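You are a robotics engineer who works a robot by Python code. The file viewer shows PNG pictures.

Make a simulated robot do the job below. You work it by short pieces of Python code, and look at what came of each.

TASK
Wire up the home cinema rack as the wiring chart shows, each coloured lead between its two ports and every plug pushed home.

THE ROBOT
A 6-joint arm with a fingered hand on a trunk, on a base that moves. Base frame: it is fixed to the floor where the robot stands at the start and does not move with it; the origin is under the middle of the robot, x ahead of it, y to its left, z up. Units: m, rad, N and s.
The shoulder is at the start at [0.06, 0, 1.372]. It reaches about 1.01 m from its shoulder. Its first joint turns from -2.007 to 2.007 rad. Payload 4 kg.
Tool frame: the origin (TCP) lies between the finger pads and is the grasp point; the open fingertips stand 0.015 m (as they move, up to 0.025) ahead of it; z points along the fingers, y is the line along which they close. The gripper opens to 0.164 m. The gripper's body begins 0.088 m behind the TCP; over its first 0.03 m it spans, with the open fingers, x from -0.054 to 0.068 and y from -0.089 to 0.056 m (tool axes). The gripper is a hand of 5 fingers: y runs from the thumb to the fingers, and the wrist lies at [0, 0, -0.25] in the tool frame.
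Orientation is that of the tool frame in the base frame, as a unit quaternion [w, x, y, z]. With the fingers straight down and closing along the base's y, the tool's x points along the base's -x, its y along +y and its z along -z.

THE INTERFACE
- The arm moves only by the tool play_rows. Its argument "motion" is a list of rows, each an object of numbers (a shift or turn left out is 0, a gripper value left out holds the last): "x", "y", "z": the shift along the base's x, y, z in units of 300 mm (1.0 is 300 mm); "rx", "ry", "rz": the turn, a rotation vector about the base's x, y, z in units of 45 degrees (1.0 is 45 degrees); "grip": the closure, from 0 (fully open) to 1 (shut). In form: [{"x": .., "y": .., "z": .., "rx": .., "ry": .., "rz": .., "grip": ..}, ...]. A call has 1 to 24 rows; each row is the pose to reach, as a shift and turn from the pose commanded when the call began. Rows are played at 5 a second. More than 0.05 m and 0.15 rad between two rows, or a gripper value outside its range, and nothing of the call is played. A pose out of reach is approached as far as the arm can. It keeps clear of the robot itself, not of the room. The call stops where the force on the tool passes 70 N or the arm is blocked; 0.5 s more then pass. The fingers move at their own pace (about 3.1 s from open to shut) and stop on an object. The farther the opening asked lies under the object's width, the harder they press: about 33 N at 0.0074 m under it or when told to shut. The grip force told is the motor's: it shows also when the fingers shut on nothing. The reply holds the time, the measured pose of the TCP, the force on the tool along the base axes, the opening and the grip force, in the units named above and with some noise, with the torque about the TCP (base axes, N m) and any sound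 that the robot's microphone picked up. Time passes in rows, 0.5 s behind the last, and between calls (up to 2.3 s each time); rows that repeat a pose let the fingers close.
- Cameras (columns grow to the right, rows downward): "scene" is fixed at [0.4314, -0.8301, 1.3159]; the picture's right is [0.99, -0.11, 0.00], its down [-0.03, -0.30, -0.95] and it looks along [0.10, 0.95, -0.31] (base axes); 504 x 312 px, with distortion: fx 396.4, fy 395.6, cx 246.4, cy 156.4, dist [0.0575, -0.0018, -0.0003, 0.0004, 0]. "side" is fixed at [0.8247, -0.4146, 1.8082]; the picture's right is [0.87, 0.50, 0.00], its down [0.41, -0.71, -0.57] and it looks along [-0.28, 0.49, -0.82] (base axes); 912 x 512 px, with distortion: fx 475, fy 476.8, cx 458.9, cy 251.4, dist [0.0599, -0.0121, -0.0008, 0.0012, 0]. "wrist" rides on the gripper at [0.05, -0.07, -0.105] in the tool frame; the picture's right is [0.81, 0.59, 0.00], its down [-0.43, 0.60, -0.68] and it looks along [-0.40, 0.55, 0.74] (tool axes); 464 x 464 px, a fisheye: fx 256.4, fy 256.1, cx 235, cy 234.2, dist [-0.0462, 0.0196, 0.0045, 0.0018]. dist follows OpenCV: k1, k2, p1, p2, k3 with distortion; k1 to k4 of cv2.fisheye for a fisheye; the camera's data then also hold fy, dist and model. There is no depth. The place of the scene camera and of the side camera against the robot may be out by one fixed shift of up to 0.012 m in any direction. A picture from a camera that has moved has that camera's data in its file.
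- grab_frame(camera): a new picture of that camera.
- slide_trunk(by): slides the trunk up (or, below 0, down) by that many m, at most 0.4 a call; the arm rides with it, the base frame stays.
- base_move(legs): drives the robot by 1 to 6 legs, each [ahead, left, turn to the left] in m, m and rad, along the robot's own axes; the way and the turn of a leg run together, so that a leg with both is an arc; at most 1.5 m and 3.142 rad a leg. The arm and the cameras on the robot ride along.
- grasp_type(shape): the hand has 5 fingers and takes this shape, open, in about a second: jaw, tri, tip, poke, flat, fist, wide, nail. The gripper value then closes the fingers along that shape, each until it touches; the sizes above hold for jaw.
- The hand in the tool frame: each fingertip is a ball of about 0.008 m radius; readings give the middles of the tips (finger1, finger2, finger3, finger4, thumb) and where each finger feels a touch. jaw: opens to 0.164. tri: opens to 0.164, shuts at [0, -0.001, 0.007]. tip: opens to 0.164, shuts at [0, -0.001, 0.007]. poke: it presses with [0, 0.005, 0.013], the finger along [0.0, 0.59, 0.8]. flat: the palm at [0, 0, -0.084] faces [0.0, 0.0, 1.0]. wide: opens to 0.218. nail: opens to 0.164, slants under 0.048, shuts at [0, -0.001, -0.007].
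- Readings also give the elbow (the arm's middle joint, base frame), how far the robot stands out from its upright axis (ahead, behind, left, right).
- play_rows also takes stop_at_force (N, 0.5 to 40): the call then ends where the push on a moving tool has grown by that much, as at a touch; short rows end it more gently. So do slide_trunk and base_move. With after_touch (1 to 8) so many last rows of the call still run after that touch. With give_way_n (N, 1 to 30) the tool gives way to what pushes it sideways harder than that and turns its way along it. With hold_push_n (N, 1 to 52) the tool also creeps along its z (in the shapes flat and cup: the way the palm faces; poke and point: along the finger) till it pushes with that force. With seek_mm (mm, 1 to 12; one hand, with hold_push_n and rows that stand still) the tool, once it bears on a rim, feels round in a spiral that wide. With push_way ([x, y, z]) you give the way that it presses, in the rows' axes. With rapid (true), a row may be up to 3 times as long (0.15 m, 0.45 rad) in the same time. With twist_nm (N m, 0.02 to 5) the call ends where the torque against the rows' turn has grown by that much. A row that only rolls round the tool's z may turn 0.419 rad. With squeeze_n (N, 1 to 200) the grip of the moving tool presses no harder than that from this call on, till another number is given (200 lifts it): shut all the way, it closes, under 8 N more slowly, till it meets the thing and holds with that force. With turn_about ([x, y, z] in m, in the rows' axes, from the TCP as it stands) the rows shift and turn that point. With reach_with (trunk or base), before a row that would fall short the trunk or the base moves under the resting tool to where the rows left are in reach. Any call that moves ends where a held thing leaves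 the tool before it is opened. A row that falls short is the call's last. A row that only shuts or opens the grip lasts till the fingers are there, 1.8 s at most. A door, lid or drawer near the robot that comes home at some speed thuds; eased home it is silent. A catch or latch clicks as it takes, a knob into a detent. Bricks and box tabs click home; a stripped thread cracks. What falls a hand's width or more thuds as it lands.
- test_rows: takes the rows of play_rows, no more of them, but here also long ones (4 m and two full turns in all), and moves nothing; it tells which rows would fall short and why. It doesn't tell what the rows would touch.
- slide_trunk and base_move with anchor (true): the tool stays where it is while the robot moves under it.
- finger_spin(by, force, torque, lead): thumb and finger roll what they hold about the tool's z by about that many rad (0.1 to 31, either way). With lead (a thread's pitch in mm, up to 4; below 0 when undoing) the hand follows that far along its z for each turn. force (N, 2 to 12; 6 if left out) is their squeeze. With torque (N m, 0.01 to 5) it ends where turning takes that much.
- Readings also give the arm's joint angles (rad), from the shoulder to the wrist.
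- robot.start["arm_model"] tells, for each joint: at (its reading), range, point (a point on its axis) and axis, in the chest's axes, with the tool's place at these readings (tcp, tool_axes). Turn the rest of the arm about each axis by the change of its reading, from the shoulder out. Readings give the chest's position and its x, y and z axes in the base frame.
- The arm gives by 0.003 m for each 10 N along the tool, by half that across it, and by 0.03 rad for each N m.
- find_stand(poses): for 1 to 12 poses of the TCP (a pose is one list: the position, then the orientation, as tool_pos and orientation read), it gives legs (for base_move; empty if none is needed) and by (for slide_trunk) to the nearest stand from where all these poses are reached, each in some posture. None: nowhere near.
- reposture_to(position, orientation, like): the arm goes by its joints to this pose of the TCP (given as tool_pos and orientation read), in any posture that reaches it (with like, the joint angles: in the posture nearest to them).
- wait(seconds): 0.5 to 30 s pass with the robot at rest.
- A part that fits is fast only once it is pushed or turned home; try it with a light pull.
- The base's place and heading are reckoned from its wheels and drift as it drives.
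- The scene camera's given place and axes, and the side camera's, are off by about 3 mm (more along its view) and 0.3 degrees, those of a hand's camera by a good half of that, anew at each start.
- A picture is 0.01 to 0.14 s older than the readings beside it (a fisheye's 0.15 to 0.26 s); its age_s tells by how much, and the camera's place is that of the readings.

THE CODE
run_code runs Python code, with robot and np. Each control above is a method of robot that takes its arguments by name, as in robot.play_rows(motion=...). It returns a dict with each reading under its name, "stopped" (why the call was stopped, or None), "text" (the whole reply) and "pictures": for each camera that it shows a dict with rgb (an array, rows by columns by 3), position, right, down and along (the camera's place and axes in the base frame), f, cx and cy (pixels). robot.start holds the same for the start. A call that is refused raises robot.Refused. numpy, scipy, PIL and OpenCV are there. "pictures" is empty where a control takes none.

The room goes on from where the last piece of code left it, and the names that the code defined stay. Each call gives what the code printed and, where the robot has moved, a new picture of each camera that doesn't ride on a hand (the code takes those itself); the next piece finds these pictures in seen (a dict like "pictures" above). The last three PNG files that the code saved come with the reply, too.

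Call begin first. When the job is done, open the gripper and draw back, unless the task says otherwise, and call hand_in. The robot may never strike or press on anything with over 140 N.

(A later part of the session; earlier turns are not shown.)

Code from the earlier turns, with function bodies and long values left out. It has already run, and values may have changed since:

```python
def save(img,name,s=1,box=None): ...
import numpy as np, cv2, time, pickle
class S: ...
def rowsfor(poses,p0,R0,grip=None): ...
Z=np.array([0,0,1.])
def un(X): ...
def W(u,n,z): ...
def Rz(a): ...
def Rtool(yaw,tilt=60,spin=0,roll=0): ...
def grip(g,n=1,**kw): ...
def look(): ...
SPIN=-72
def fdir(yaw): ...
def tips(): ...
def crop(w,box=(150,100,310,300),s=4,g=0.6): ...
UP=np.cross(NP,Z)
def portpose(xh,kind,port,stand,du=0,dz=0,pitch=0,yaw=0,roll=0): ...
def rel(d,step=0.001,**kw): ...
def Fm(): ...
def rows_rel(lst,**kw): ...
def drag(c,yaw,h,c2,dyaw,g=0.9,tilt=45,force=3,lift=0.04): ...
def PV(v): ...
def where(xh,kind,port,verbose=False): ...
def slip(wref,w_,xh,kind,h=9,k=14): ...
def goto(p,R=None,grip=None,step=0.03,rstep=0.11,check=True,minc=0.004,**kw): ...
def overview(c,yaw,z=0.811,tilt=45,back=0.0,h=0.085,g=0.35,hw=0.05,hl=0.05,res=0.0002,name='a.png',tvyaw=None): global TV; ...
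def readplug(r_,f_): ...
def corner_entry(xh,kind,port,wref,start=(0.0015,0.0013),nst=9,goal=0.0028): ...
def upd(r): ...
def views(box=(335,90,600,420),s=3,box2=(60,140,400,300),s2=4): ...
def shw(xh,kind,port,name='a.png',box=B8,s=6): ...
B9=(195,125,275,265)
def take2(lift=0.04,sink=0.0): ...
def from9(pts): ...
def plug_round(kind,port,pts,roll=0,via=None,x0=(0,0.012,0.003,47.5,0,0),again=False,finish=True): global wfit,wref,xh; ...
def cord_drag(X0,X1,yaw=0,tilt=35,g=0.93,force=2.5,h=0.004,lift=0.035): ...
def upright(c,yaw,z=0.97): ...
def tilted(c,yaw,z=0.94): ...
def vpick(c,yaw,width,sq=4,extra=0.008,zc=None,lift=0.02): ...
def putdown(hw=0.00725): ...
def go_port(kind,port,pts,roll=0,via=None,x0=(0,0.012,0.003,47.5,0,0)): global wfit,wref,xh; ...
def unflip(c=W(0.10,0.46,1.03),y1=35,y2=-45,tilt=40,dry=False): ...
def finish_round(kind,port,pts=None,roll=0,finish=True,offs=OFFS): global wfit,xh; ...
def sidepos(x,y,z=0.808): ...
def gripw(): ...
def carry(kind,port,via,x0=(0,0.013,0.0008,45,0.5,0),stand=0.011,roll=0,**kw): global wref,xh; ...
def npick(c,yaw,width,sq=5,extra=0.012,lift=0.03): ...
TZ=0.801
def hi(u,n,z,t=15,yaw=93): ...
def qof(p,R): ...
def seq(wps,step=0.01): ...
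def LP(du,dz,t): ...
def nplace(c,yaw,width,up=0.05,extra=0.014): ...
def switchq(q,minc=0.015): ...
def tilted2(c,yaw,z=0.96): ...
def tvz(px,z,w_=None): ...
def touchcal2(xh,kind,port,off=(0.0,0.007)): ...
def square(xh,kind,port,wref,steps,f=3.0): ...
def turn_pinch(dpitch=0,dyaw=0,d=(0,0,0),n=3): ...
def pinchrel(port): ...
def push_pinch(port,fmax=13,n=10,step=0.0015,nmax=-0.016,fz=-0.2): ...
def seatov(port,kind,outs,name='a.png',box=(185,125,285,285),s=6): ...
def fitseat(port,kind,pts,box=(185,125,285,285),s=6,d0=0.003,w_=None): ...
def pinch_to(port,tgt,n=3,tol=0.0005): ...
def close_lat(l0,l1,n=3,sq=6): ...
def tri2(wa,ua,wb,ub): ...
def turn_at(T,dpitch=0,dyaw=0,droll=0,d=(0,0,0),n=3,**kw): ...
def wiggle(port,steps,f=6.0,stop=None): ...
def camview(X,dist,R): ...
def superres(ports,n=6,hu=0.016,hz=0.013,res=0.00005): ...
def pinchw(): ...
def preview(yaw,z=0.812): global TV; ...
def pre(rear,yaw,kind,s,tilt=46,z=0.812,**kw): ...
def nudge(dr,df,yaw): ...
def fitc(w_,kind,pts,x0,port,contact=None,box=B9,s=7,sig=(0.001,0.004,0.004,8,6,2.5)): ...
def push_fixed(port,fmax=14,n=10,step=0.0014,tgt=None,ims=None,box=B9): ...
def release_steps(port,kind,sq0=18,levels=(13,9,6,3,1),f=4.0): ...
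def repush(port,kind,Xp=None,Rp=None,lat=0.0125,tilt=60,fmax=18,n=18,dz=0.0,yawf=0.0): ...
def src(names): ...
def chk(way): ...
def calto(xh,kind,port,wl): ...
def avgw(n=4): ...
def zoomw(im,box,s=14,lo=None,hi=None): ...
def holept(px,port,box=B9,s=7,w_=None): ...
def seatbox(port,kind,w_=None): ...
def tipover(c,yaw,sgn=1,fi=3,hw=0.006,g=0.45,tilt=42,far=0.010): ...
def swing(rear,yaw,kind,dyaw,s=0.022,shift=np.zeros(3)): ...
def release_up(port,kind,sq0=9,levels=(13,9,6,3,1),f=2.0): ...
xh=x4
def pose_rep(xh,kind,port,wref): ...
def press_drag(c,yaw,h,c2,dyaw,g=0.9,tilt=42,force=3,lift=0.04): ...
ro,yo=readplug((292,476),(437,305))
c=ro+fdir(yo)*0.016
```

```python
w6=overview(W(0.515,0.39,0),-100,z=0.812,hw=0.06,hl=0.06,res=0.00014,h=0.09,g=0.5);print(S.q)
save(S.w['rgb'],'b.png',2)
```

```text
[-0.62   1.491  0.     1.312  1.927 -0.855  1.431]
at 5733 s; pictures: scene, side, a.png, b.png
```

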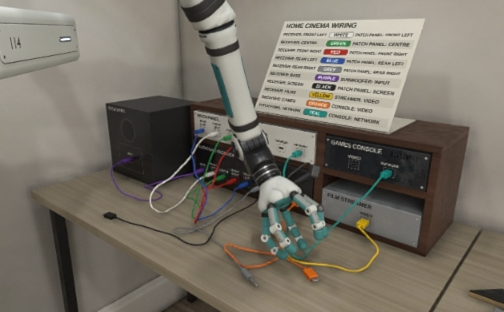

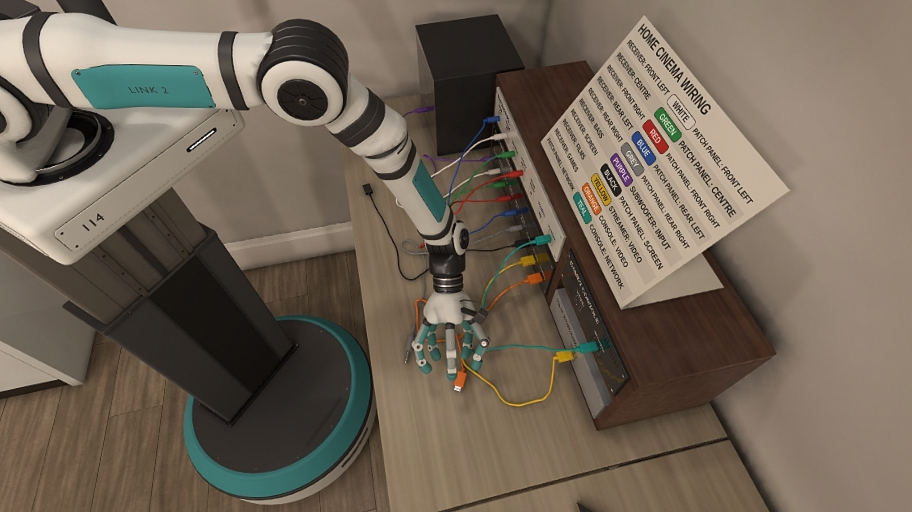

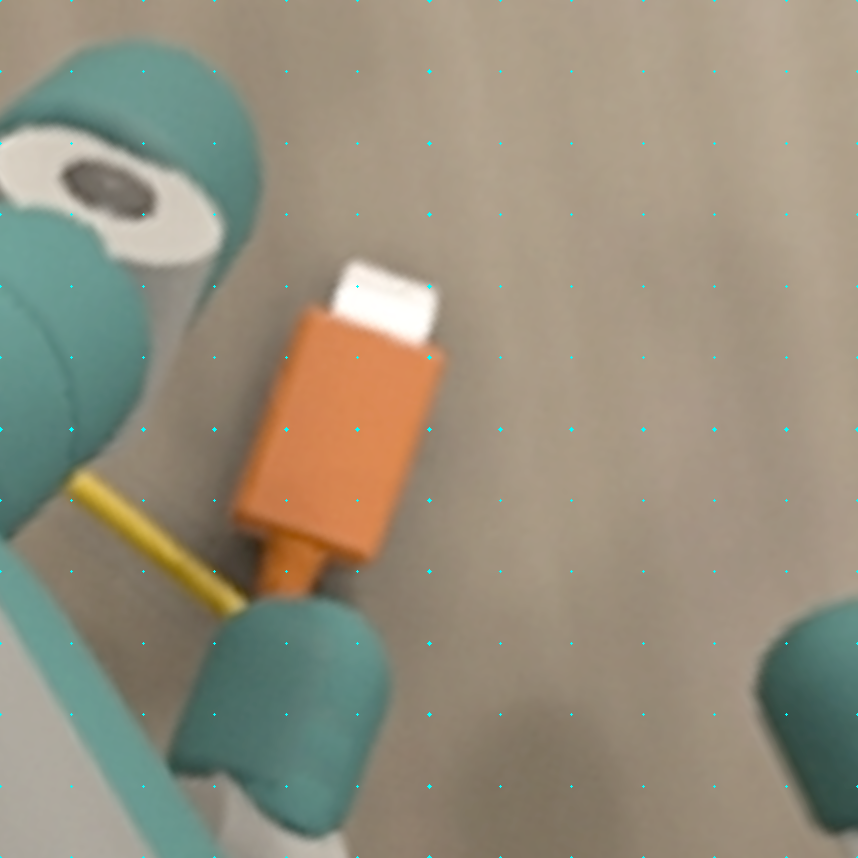

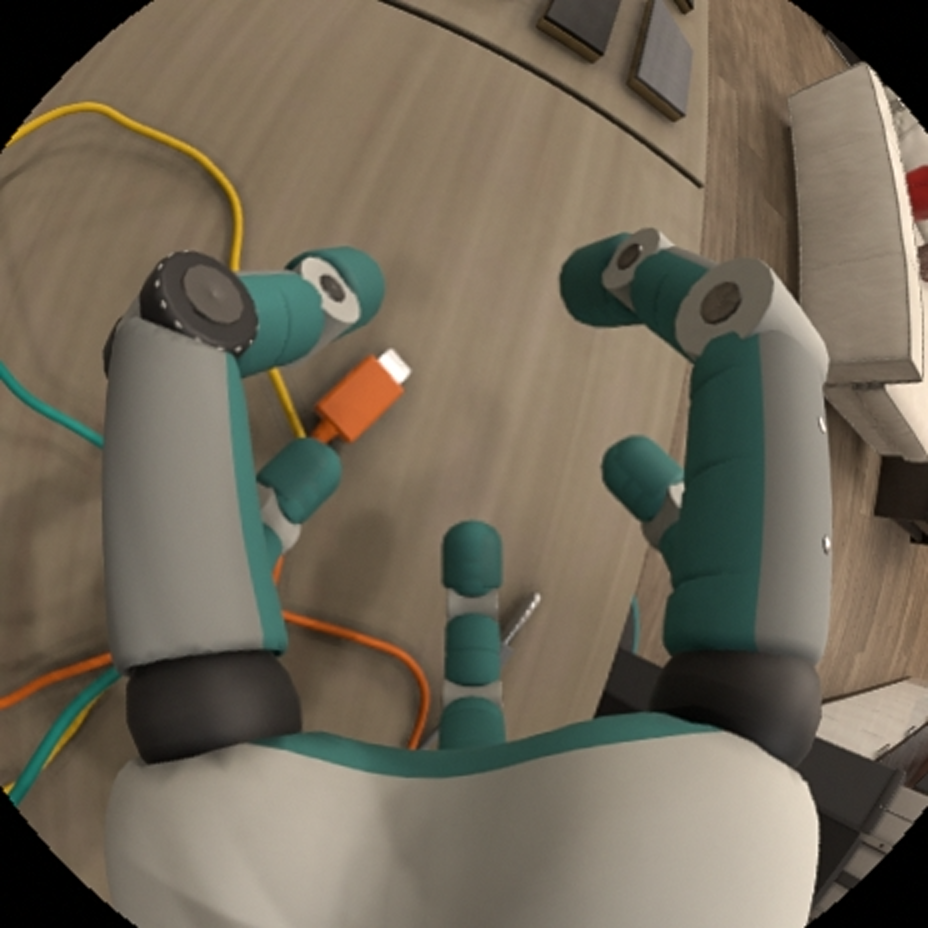

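```python
ro,yo=readplug((305,536),(377,330))
pre(ro,yo,'hdmi',0.0062,z=0.812,clear_=0.003);print(np.round(Fm(),1),S.q)
```

```text
rear [0.5032 0.4096 0.812 ] yaw -119.3 len 30.6
clr 0.098 margin 0.27
touch err [ 1.   0.1 -1. ] False
pinch z 0.8085560850420902
[0.7 0.4 2.5] [-0.578  1.854  0.     0.648  2.297 -1.138  1.218]
at 5742 s; pictures: scene, side, a.png
```

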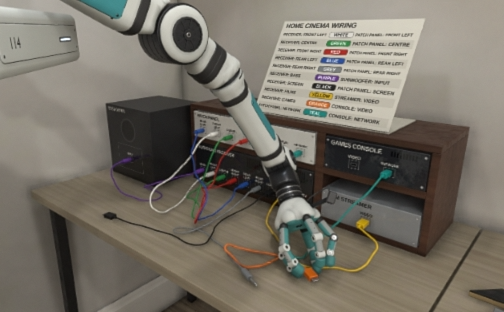

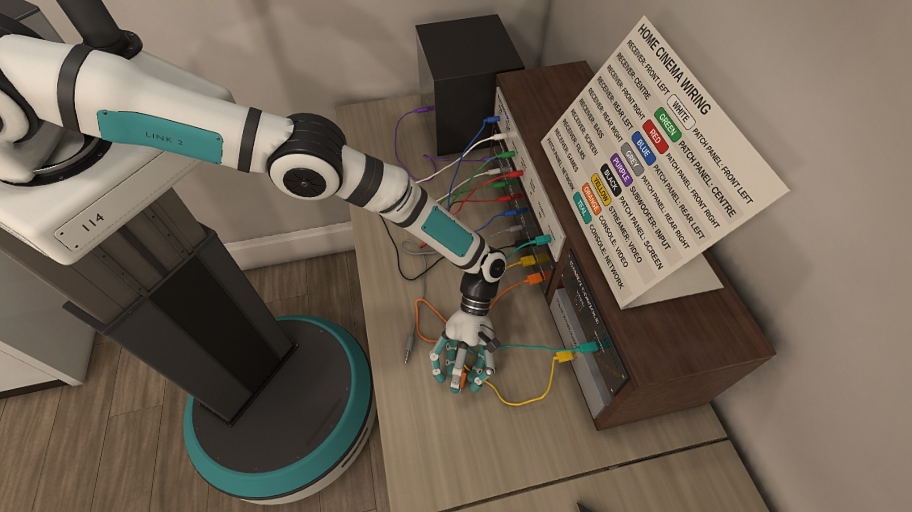

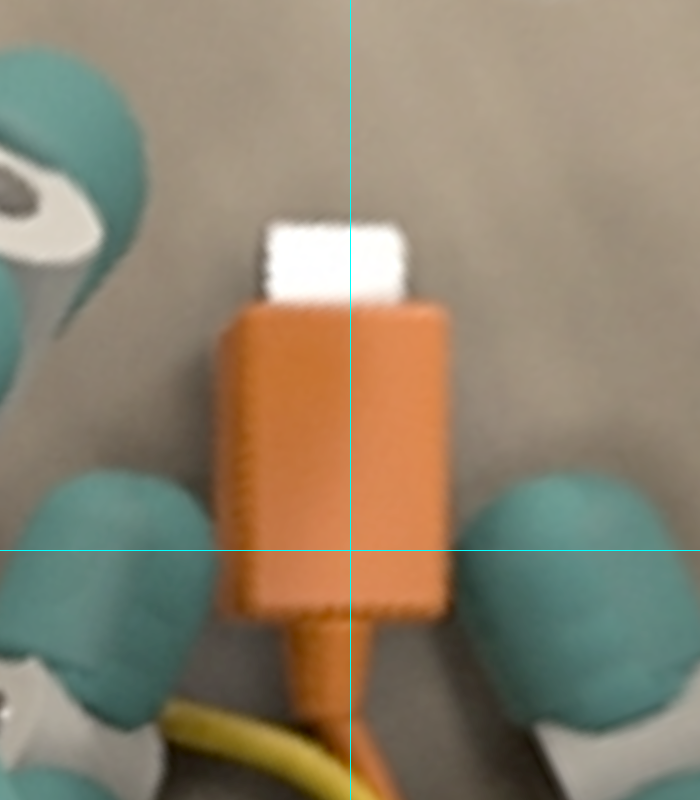

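```python
nudge(0.0,-0.001,yo);take2(lift=0.03);print(gripw())
goto(W(0.56,0.345,0.86),Rtool(-85,46,SPIN),step=0.008,rstep=0.06);look();tips();print(np.round(Fm(),1));wA=S.w
views(box=(370,230,580,430),s=4,box2=(200,170,380,310),s2=6)
```

```text
t 5748.1 tips [[0, -28, 6], [26, -9, 5], [17, 23, 7], [-16, 23, 7], [-26, -8, 6]] op 0.0391 gf 0.0 touch [None, None, [10, 23, 7], [-10, 22, 6], None]
[ 0.5 -0.5  2. ]
 t 5755.4 tips [[-1, -11, 3], [11, -2, 3], [16, 10, 5], [-16, 11, 5], [-12, -5, 4]] op 0.0208 gf 6.5 touch [None, None, [10, 11, 6], [-11, 9, 6], None]
[-0.4 -0.1  0.2]
 t 5763.9 tips [[0, -10, 3], [11, -2, 3], [16, 9, 6], [-16, 10, 4], [-11, -4, 3]] op 0.02 gf 8.5 touch [None, [9, -1, 7], [11, 8, 5], [-11, 10, 6], None]
0.031976553910638965
 t 5768.0 tips [[0, -10, 3], [11, -2, 3], [15, 10, 6], [-16, 10, 4], [-11, -4, 3]] op 0.0199 gf 9.2 touch [None, None, [10, 9, 5], [-12, 10, 6], None]
[-0.1  0.5  0.2]
at 5768 s; pictures: scene, side, a.png, b.png, c.png
```

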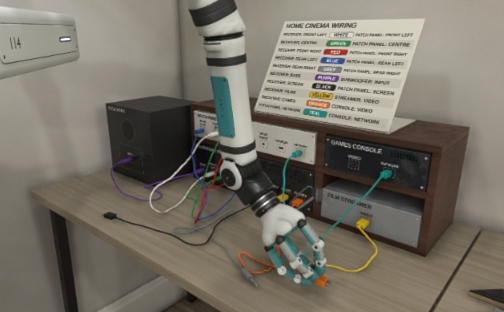

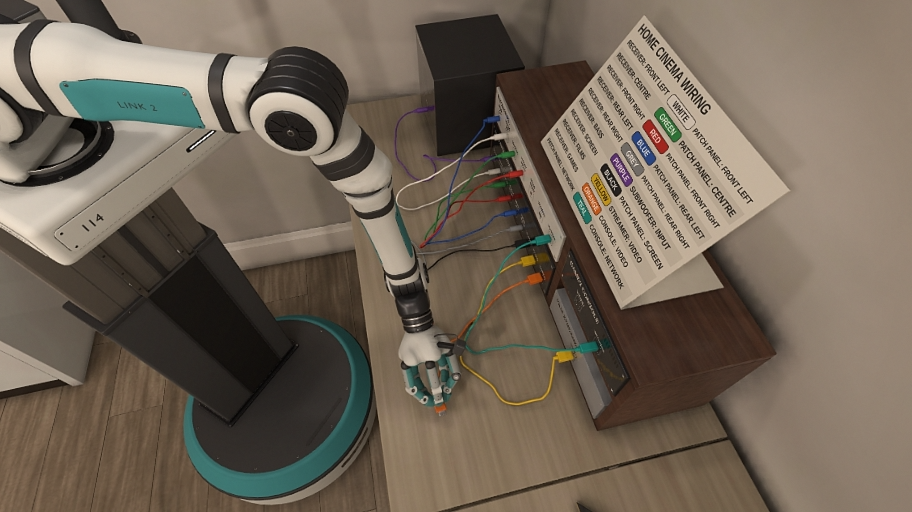

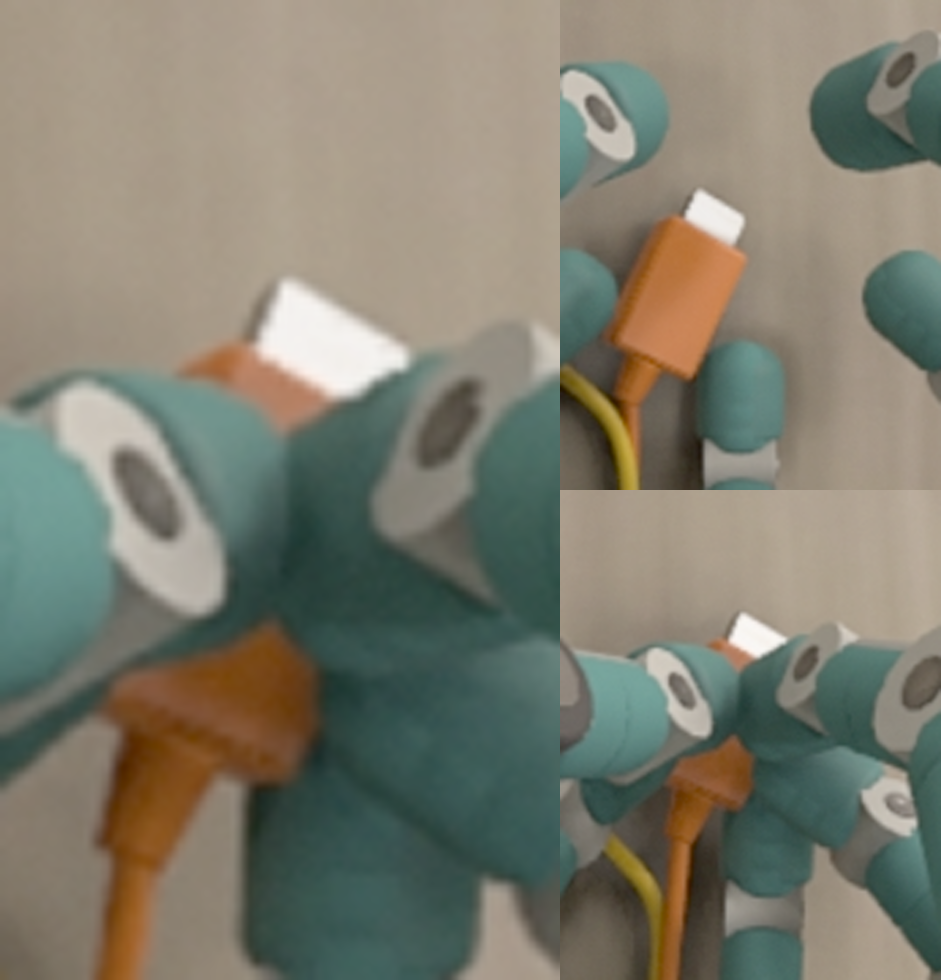

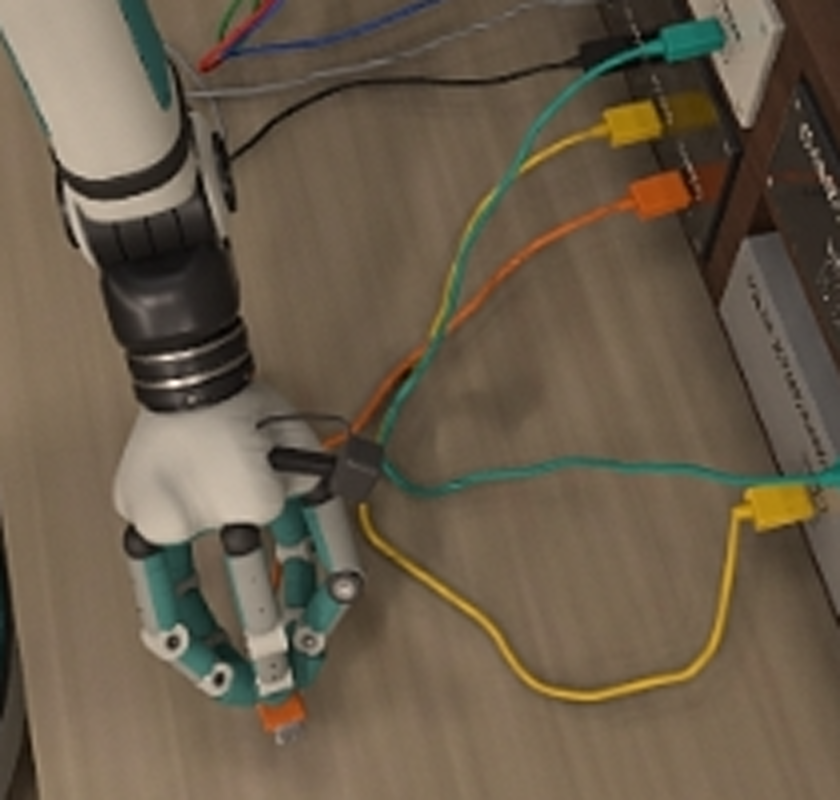

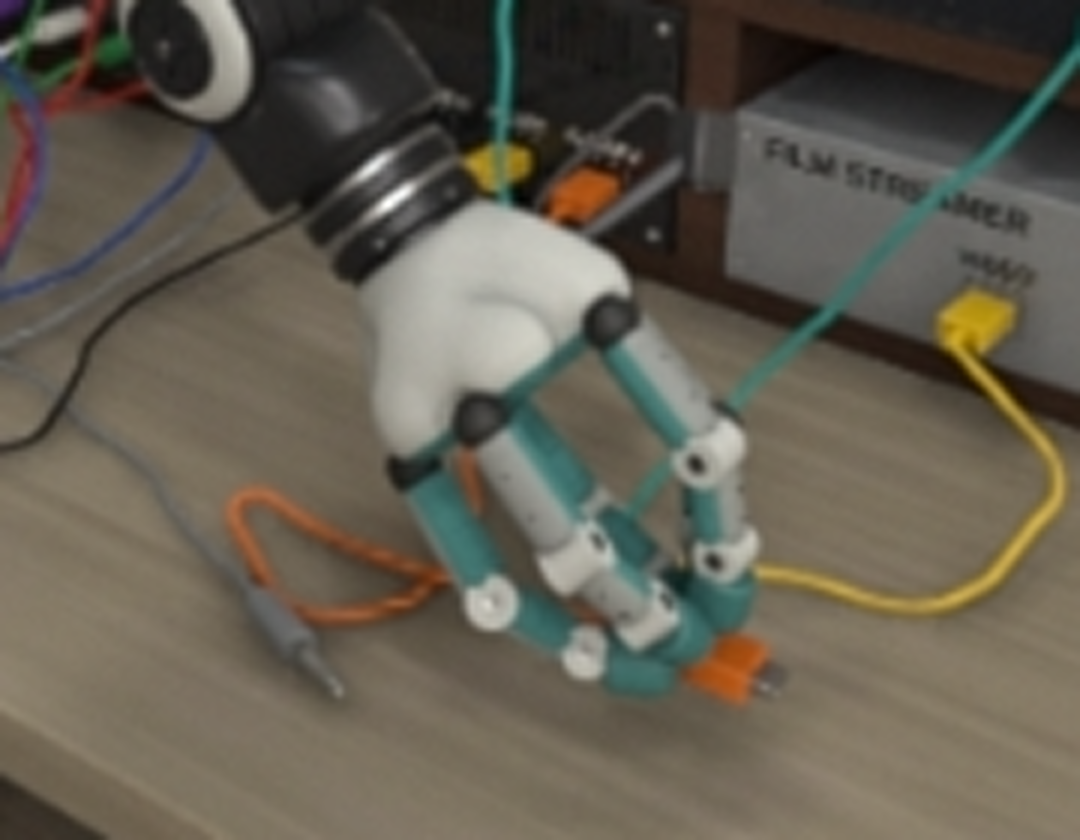

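```python
carry('hdmi','C_VID',[(0.55,0.36,0.95,-50),(0.495,0.45,1.01,-12)],x0=(0,0.013,0.004,45,3,0),stand=0.02,yaw=-3);print(S.q,slip(wA,S.w,xh,'hdmi'))
```

```text
loc n=12 d(unz)mm [ 0.5  0.3 -0.3] sd [0.2 0.2 0.2] rot [ 0.02  0.01 -0.04] med px 0.22
[  1.8 -17.5  -0.9]
 t 5780.2 tips [[0, -10, 3], [11, -2, 3], [15, 10, 6], [-16, 10, 4], [-11, -4, 3]] op 0.0199 gf 8.7 touch [None, None, [10, 9, 5], [-11, 9, 5], None]
[-0.372  1.234  0.     1.452 -0.572 -0.372  2.224] slip -0.3 mm (side 0.2 px, ncc 0.92)
at 5780 s; pictures: scene, side, b.png
```

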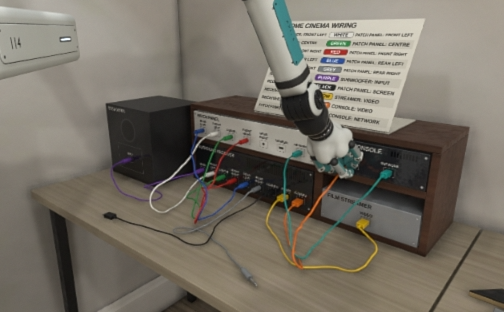

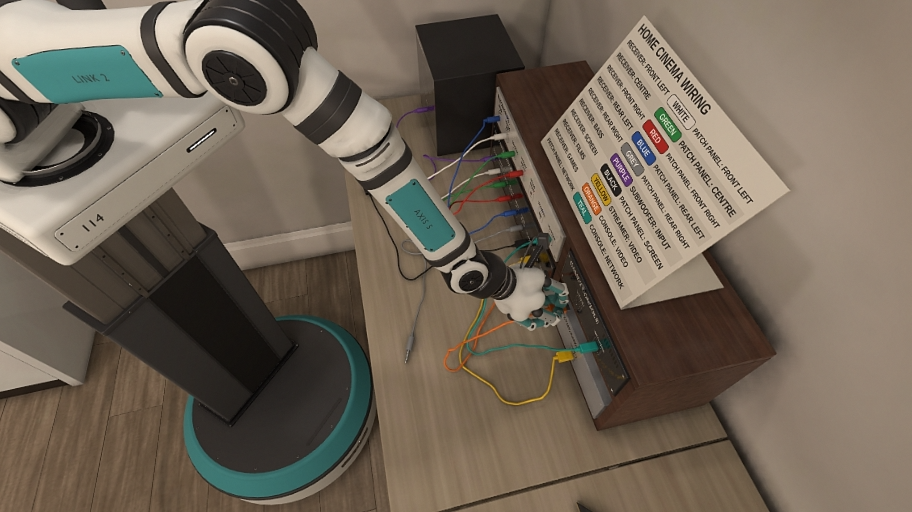

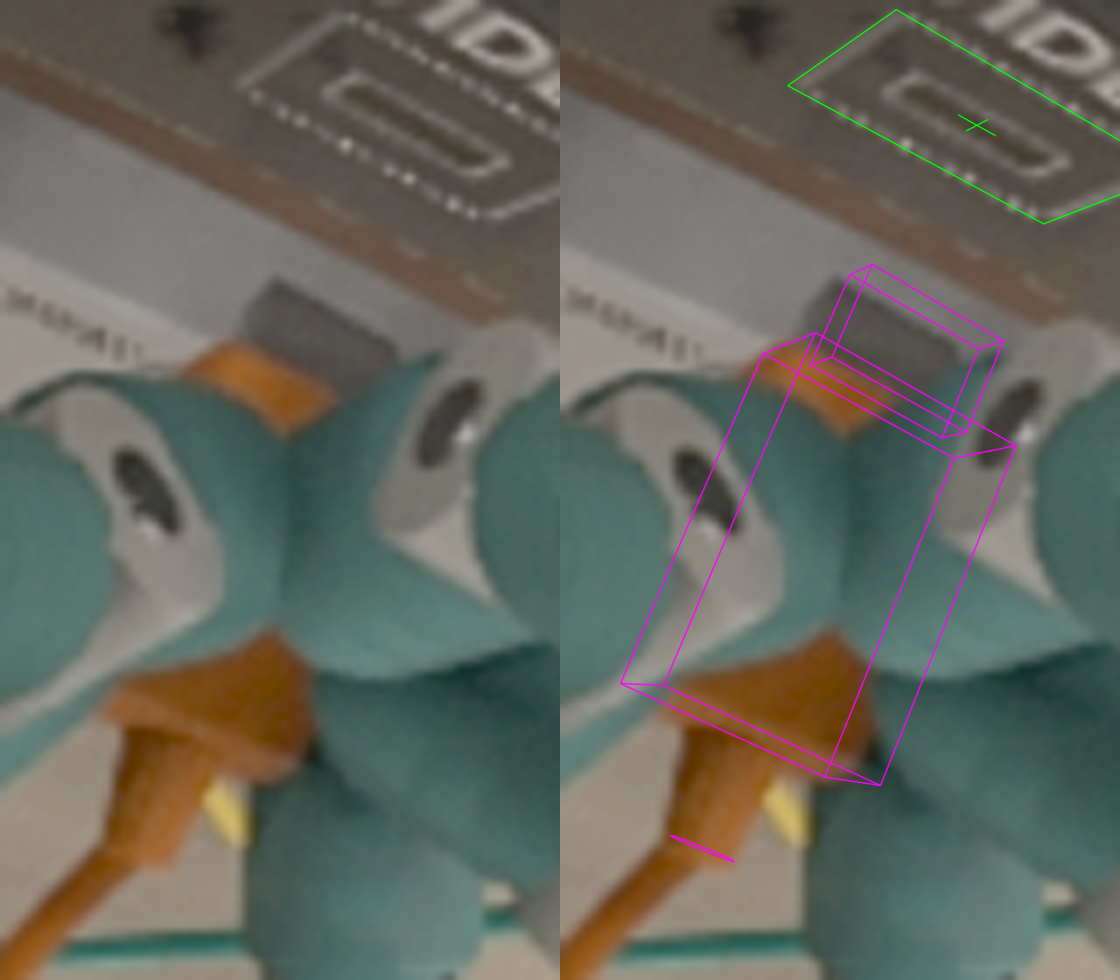

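```python
pts=dict(nTL=(276,277),nTR=(402,351),nBL=(254,296,1.0),bTL=(232,338,0.7),bBL=(180,372,1.2),sh=(335,398),rtop=(122,700),rtop_=(262,762),rbot=(245,780,0.8),boot=(136,857,1.0))
xh=fitc(S.wl,'hdmi',pts,(0,0.013,0.004,48,5,0),'C_VID',sig=(0.001,0.002,0.002,6,4,3));wf=S.wl
x2=touchcal2(xh,'hdmi','C_VID',off=(0.0,0.008));wt=S.wl
print(slip(wf,wt,xh,'hdmi'));shw(xh,'hdmi','C_VID','b.png',box=B9,s=7);tips()
```

```text
fit [-0.2 14.1  4. ] [50.8  4.   1.4] sd [0.5 0.7 1.  1.1 0.6 1.8] res [ 0.3  0.1  0.7 -0.2 -0.1 -0.8 -0.7  0.6 -1.  -0.2 -0.4  0.3  0.2 -0.6  0.4 -0.2] tip [  0.9 -18.4  -5.7]
servo 1 [-0.6 -6.5  7.7]
touch [-0.8 -0.7  7.9] [-0.  -0.9  0.3] True
cal [ 0.2 14.5  5. ]
slip -3.8 mm (side 1.0 px, ncc 0.78)
 t 5790.6 tips [[0, -10, 3], [11, -2, 3], [15, 10, 6], [-16, 10, 4], [-11, -4, 3]] op 0.0199 gf 9.3 touch [None, None, [10, 8, 5], [-11, 9, 6], None]
at 5791 s; pictures: scene, side, b.png
```

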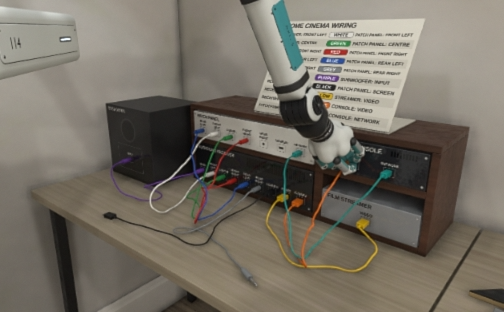

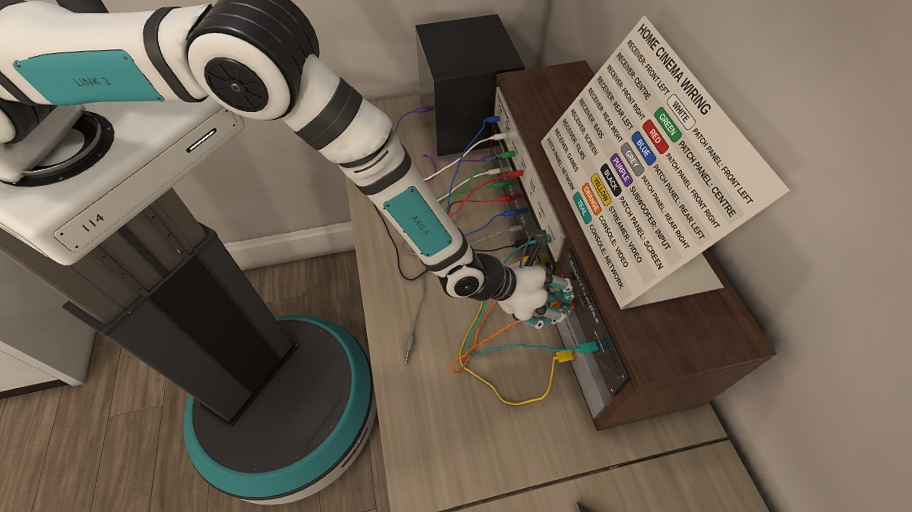

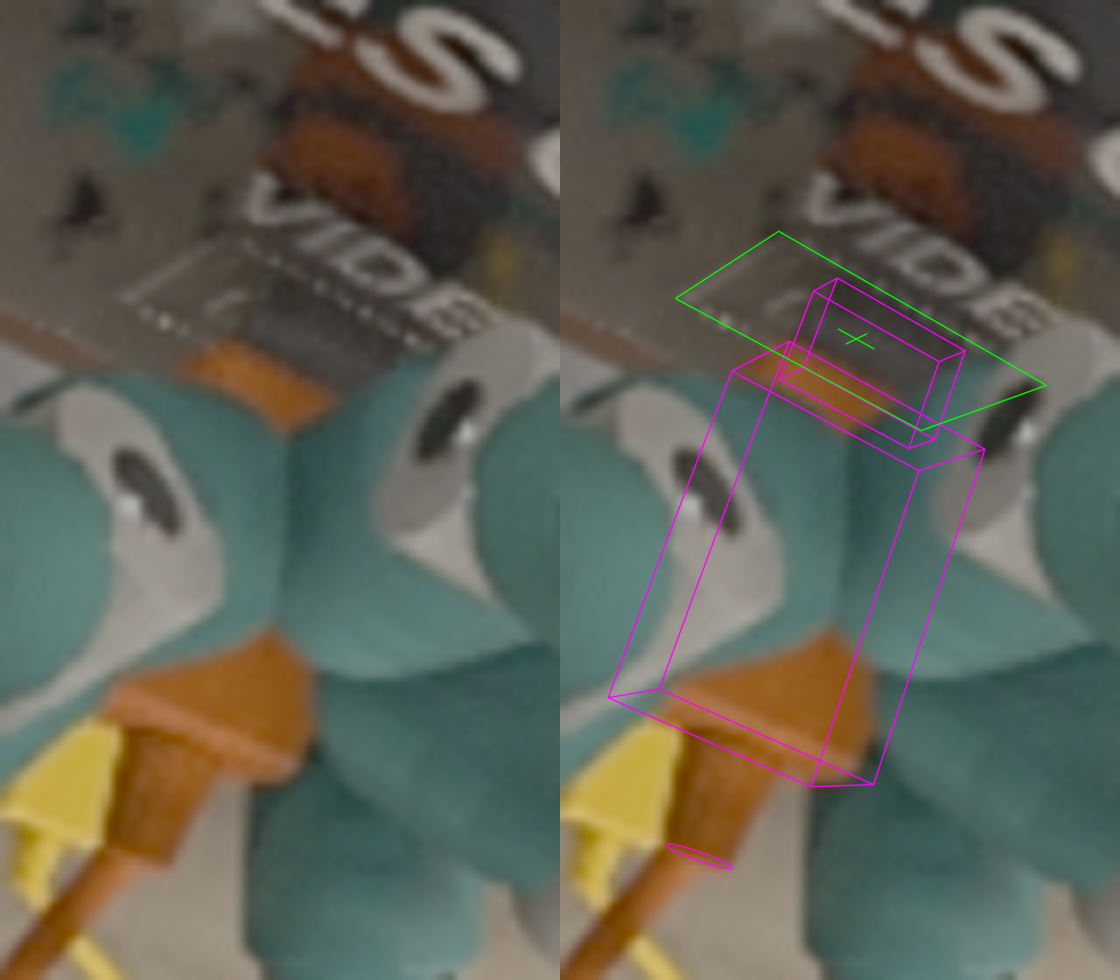

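```python
xh[5]=0.7;xh=fitc(wt,'hdmi',pts,xh,'C_VID',contact=-0.0002,sig=(0.001,0.002,0.002,2,2,1));xh=calto(xh,'hdmi','C_VID',wt)
p,R=portpose(xh,'hdmi','C_VID',0.006,pitch=4,yaw=-4,du=0.001,dz=0.001);goto(p,R,step=0.004,rstep=0.03)
print(np.round(where(xh,'hdmi','C_VID')*1000,1));shw(xh,'hdmi','C_VID','c.png',box=B9,s=7);wref=S.w;wl0=S.wl
print(corner_entry(xh,'hdmi','C_VID',wref,nst=6,start=(0.0012,0.0016)));shw(xh,'hdmi','C_VID','b.png',box=B9,s=7)
im=avgw(3);save(zoomw(im,(215,145,270,195),16),'a.png')
```

```text
fit [ 0.  14.5  4.8] [50.3  4.   1. ] sd [0.4 0.5 0.6 0.8 0.6 0.9] res [ 0.2  0.2  0.7 -0.3 -0.1 -0.8 -0.9  0.7 -0.9 -0.2 -0.5  0.5  0.4 -0.3  0.3 -0.5 -0.6] tip [-0.6 -0.4  7.4]
cal [ 0.1 14.6  5. ] [-0.5 -0.3  7.2]
[ 2.5 -5.2 -0.7]
servo 2 [ 0.7 -2.8  1.3]
[1.6 1.3 2.2] [-1.3 -2.  -0.2] slip -0.4 mm (side 1.3 px, ncc 0.95) 0.0199
[1.4 1.5 1.7] [-0.4 -3.3  0. ] slip -0.5 mm (side 1.1 px, ncc 0.95) 0.0199
[0.7 1.5 1.5] [-0.2 -2.6 -0. ] slip -0.5 mm (side 0.8 px, ncc 0.95) 0.0199
[0.3 1.6 1.3] [ 0.2 -2.5  0. ] slip -0.5 mm (side 0.8 px, ncc 0.96) 0.0199
[0.2 1.6 1.4] [ 0.2 -2.6  0.3] slip -0.5 mm (side 0.8 px, ncc 0.96) 0.0199
[-0.2  1.3  0.2] [ 0.6 -1.3  0.5] slip -0.2 mm (side 0.4 px, ncc 0.96) 0.0199
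False
at 5815 s; pictures: scene, side, c.png, b.png, a.png
```

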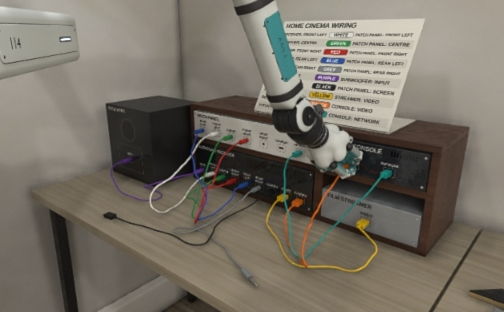

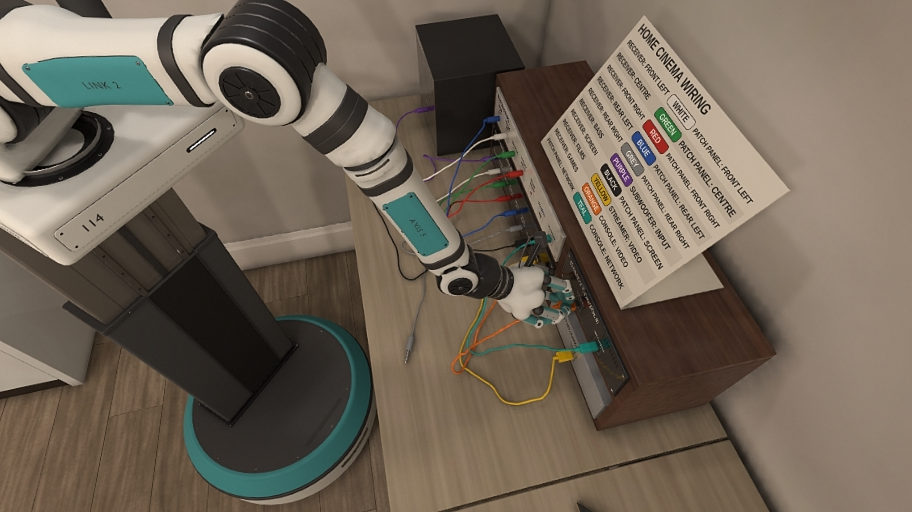

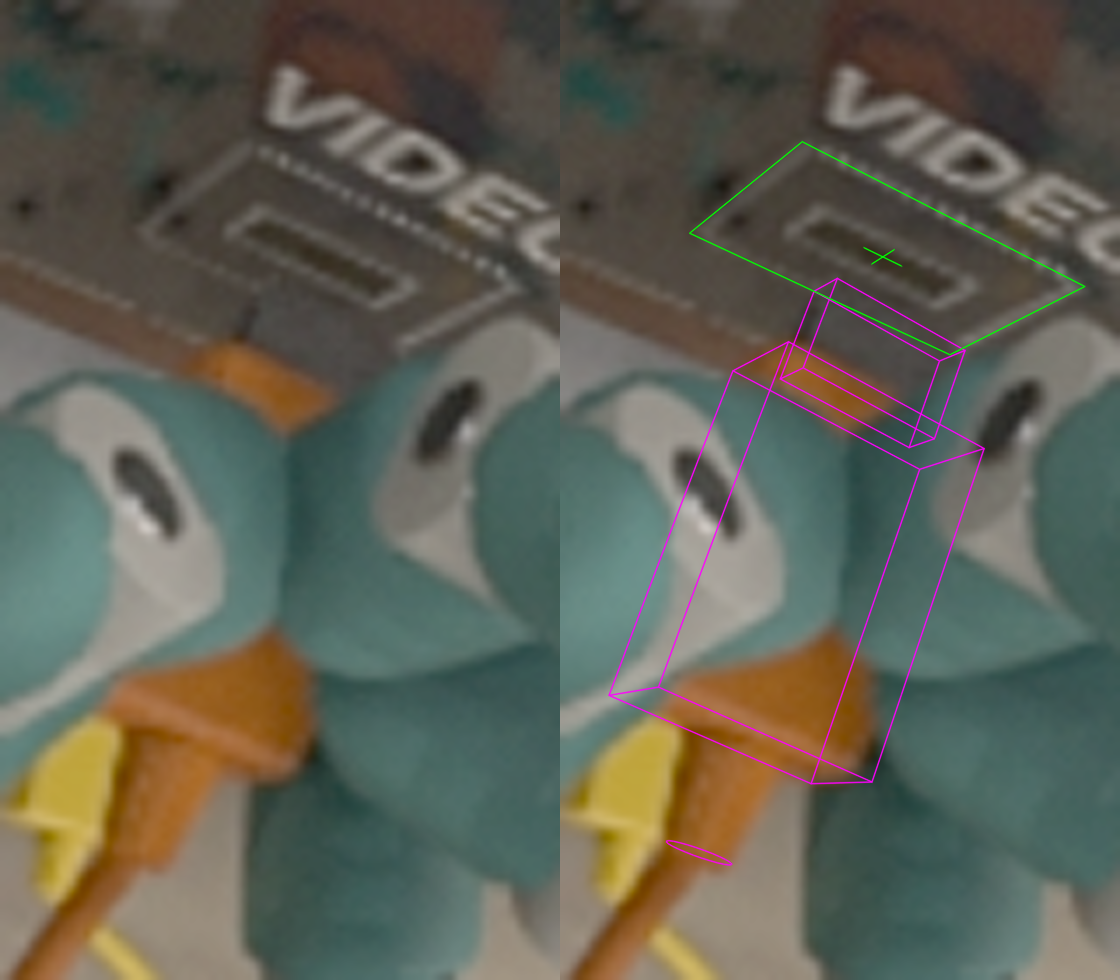

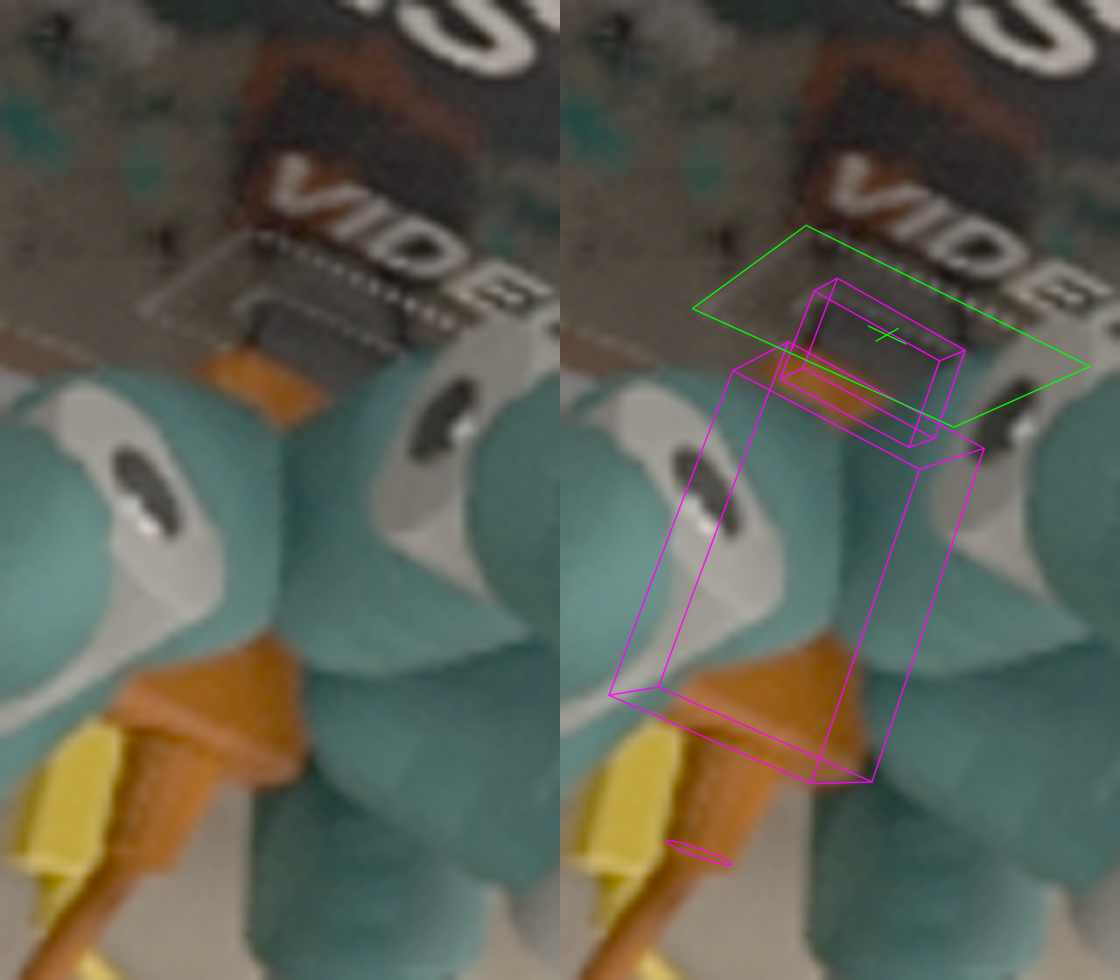

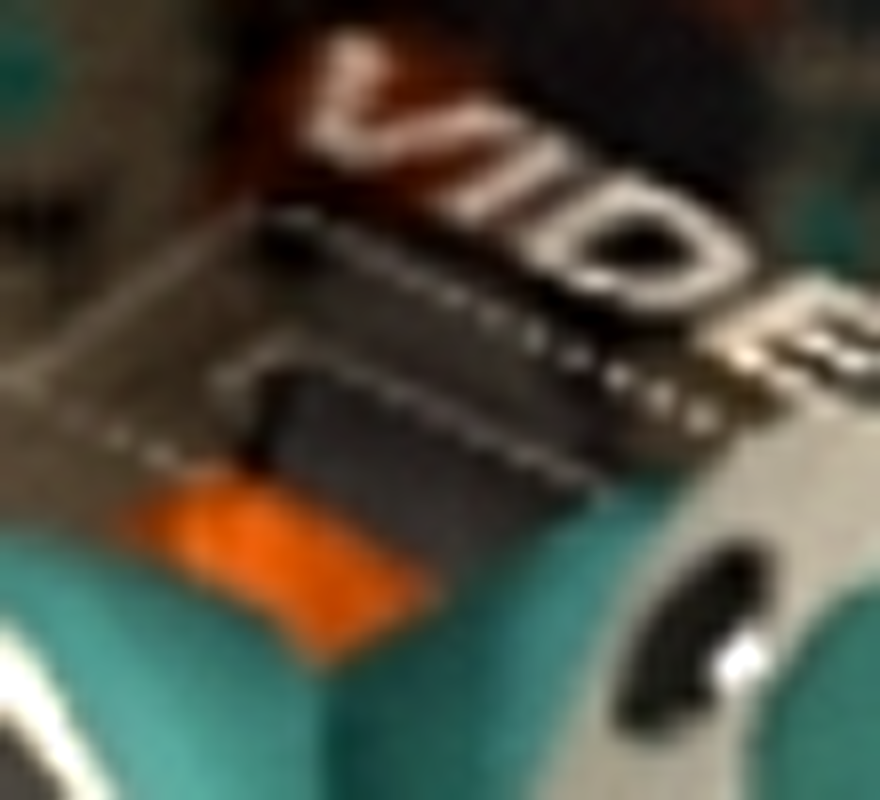

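```python
square(xh,'hdmi','C_VID',wref,[(1.5,-1),(1.5,-1),(1,-1),(0,0)],f=4.5);pinchrel('C_VID');shw(xh,'hdmi','C_VID','b.png',box=B9,s=7);tips();print(S.q)
```

```text
[-0.4  2.3 -0.1] F [-0.2 -3.6  0.6] yaw -2.6 pitch 2.7 slip -0.5 mm (side 0.6 px, ncc 0.96) 0.0199
[-0.3  2.5  1.8] F [-0.4 -2.   0.4] yaw -1.2 pitch 2.0 slip -0.4 mm (side 1.0 px, ncc 0.93) 0.0198
[-0.5  2.9  0.2] F [-0.5 -5.6  1.1] yaw -0.4 pitch 0.9 slip -0.8 mm (side 0.7 px, ncc 0.92) 0.0198
[-0.7  3.2  0.9] F [ 0.4 -4.5  0.5] yaw -0.4 pitch 1.0 slip -0.9 mm (side 0.8 px, ncc 0.92) 0.0197
pinch [ -0.5 -32.1   4.4] F [-0.2 -4.5  1.1] tilt 51.4 [2, 3] 0.0197
 t 5825.6 tips [[-1, -9, 2], [9, -2, 1], [16, 9, 7], [-16, 8, 5], [-11, -4, 3]] op 0.0197 gf 9.0 touch [None, None, [11, 9, 4], [-10, 8, 5], None]
[-0.375  1.279  0.     1.41  -0.51  -0.478  2.138]
at 5826 s; pictures: scene, side, b.png
```

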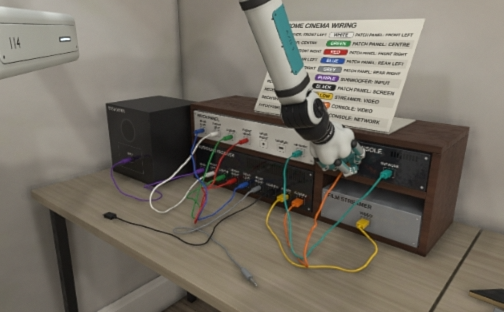

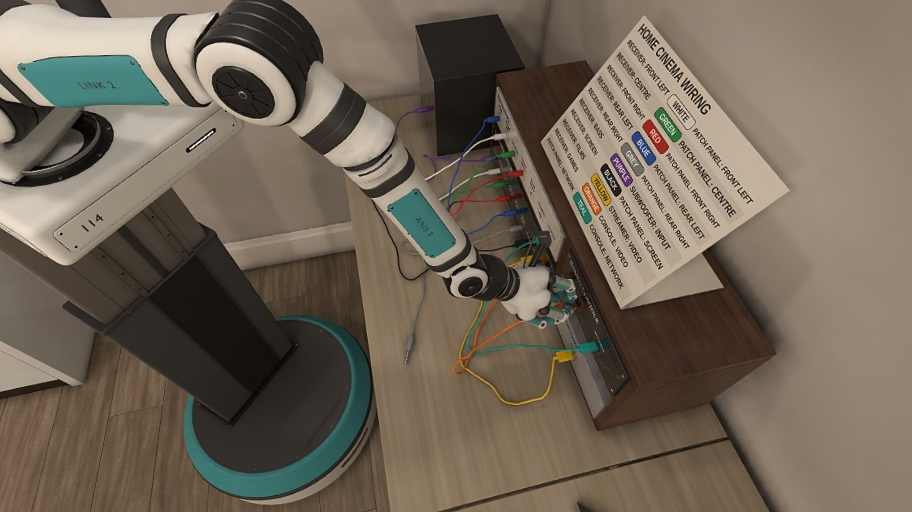

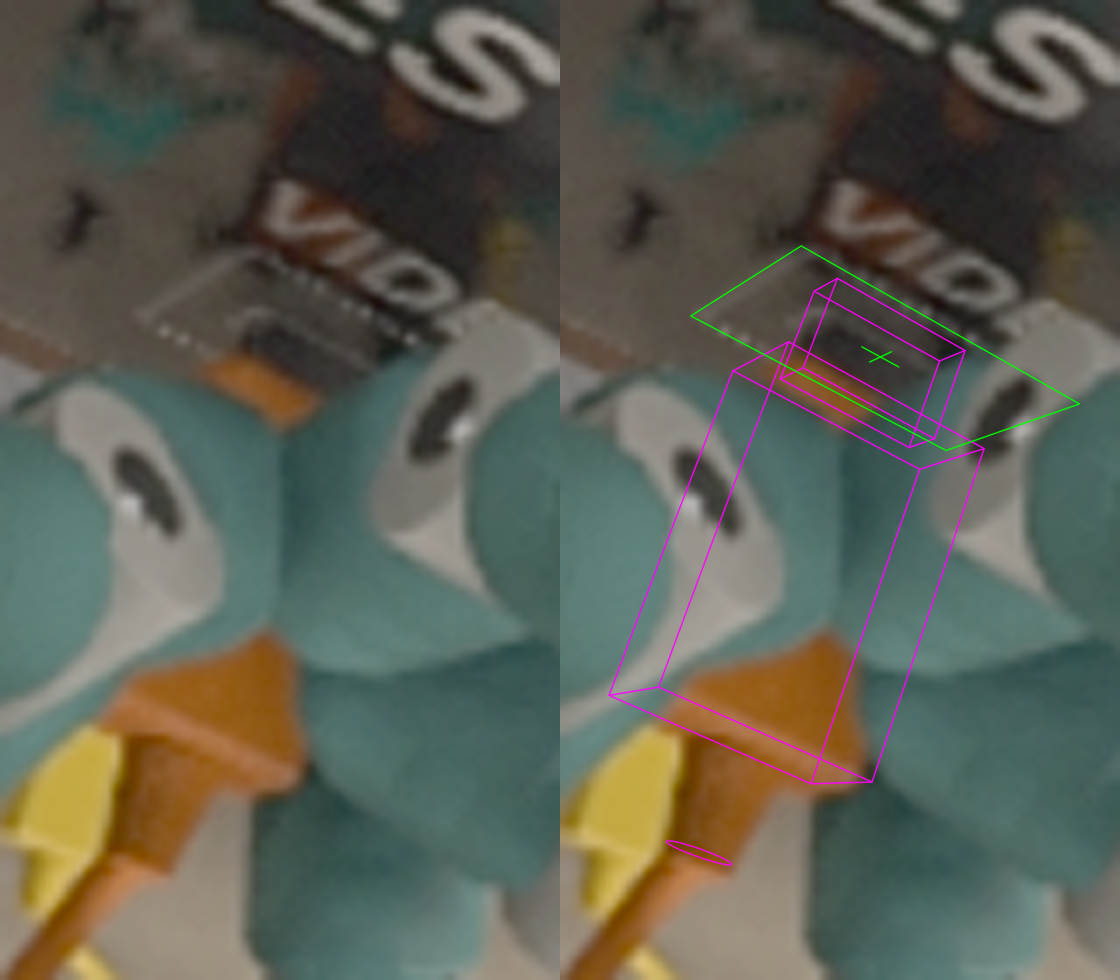

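```python
def squeeze_steps(port,levels=(11,13,15.5,18),sq0=9,f=4.5,tg=None):
    ytab=lambda s:np.interp(s,[1,3,6,9,13,18],[0.0195,0.018,0.0155,0.0125,0.010,0.007])
    t=np.arccos(-S.R[2,2]);prev=sq0;e=pinchrel(port);e0=e.copy() if tg is None else PV(tg)
    for s_ in levels:
        dy=(ytab(s_)-ytab(prev))*0.7;prev=s_;F=Fm()
        d=PV((np.clip((e0-e)@UP*0.6,-.0006,.0006),dy*np.cos(t)*0.6+np.clip((f+F[1])*0.0004,-0.002,0.001),dy*np.sin(t)+np.clip((e0-e)[2]*0.7,-.001,.001)))
        rows_rel([(d*0.6,1.0),(d,1.0),(d,1.0),(d,1.0),(d,1.0)],squeeze_n=s_);e=pinchrel(port);print('   ',s_,S.r['grip_force'],round(gripw()*1000,1))
    return e
w_0=S.w;squeeze_steps('C_VID',levels=(11,13,15),tg=(-0.0003,-0.032,0.0038));tips()
save(np.hstack([crop(x_,B9,7,0.5) for x_ in (w_0,S.w)]),'a.png')
```

```text
pinch [ -0.6 -32.1   4.5] F [-0.1 -4.4  1. ] tilt 51.4 [2, 3] 0.0197
pinch [ -0.7 -32.2   3.7] F [-0.1 -4.2  1.2] tilt 51.4 [2, 3] 0.0197
    11 11.2 31.8
pinch [ -0.9 -32.7   3.8] F [ 0.2 -3.8  1.2] tilt 51.5 [2, 3] 0.0194
    13 13.4 31.3
pinch [ -1.2 -32.7   3.1] F [-0.  -3.2  2.1] tilt 51.5 [2, 3] 0.0195
    15 14.8 31.5
 t 5834.2 tips [[0, -8, 2], [9, -3, 1], [16, 10, 5], [-16, 7, 5], [-10, -2, 3]] op 0.0195 gf 14.8 touch [None, None, [11, 9, 5], [-10, 7, 6], None]
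at 5834 s; pictures: scene, side, a.png
```

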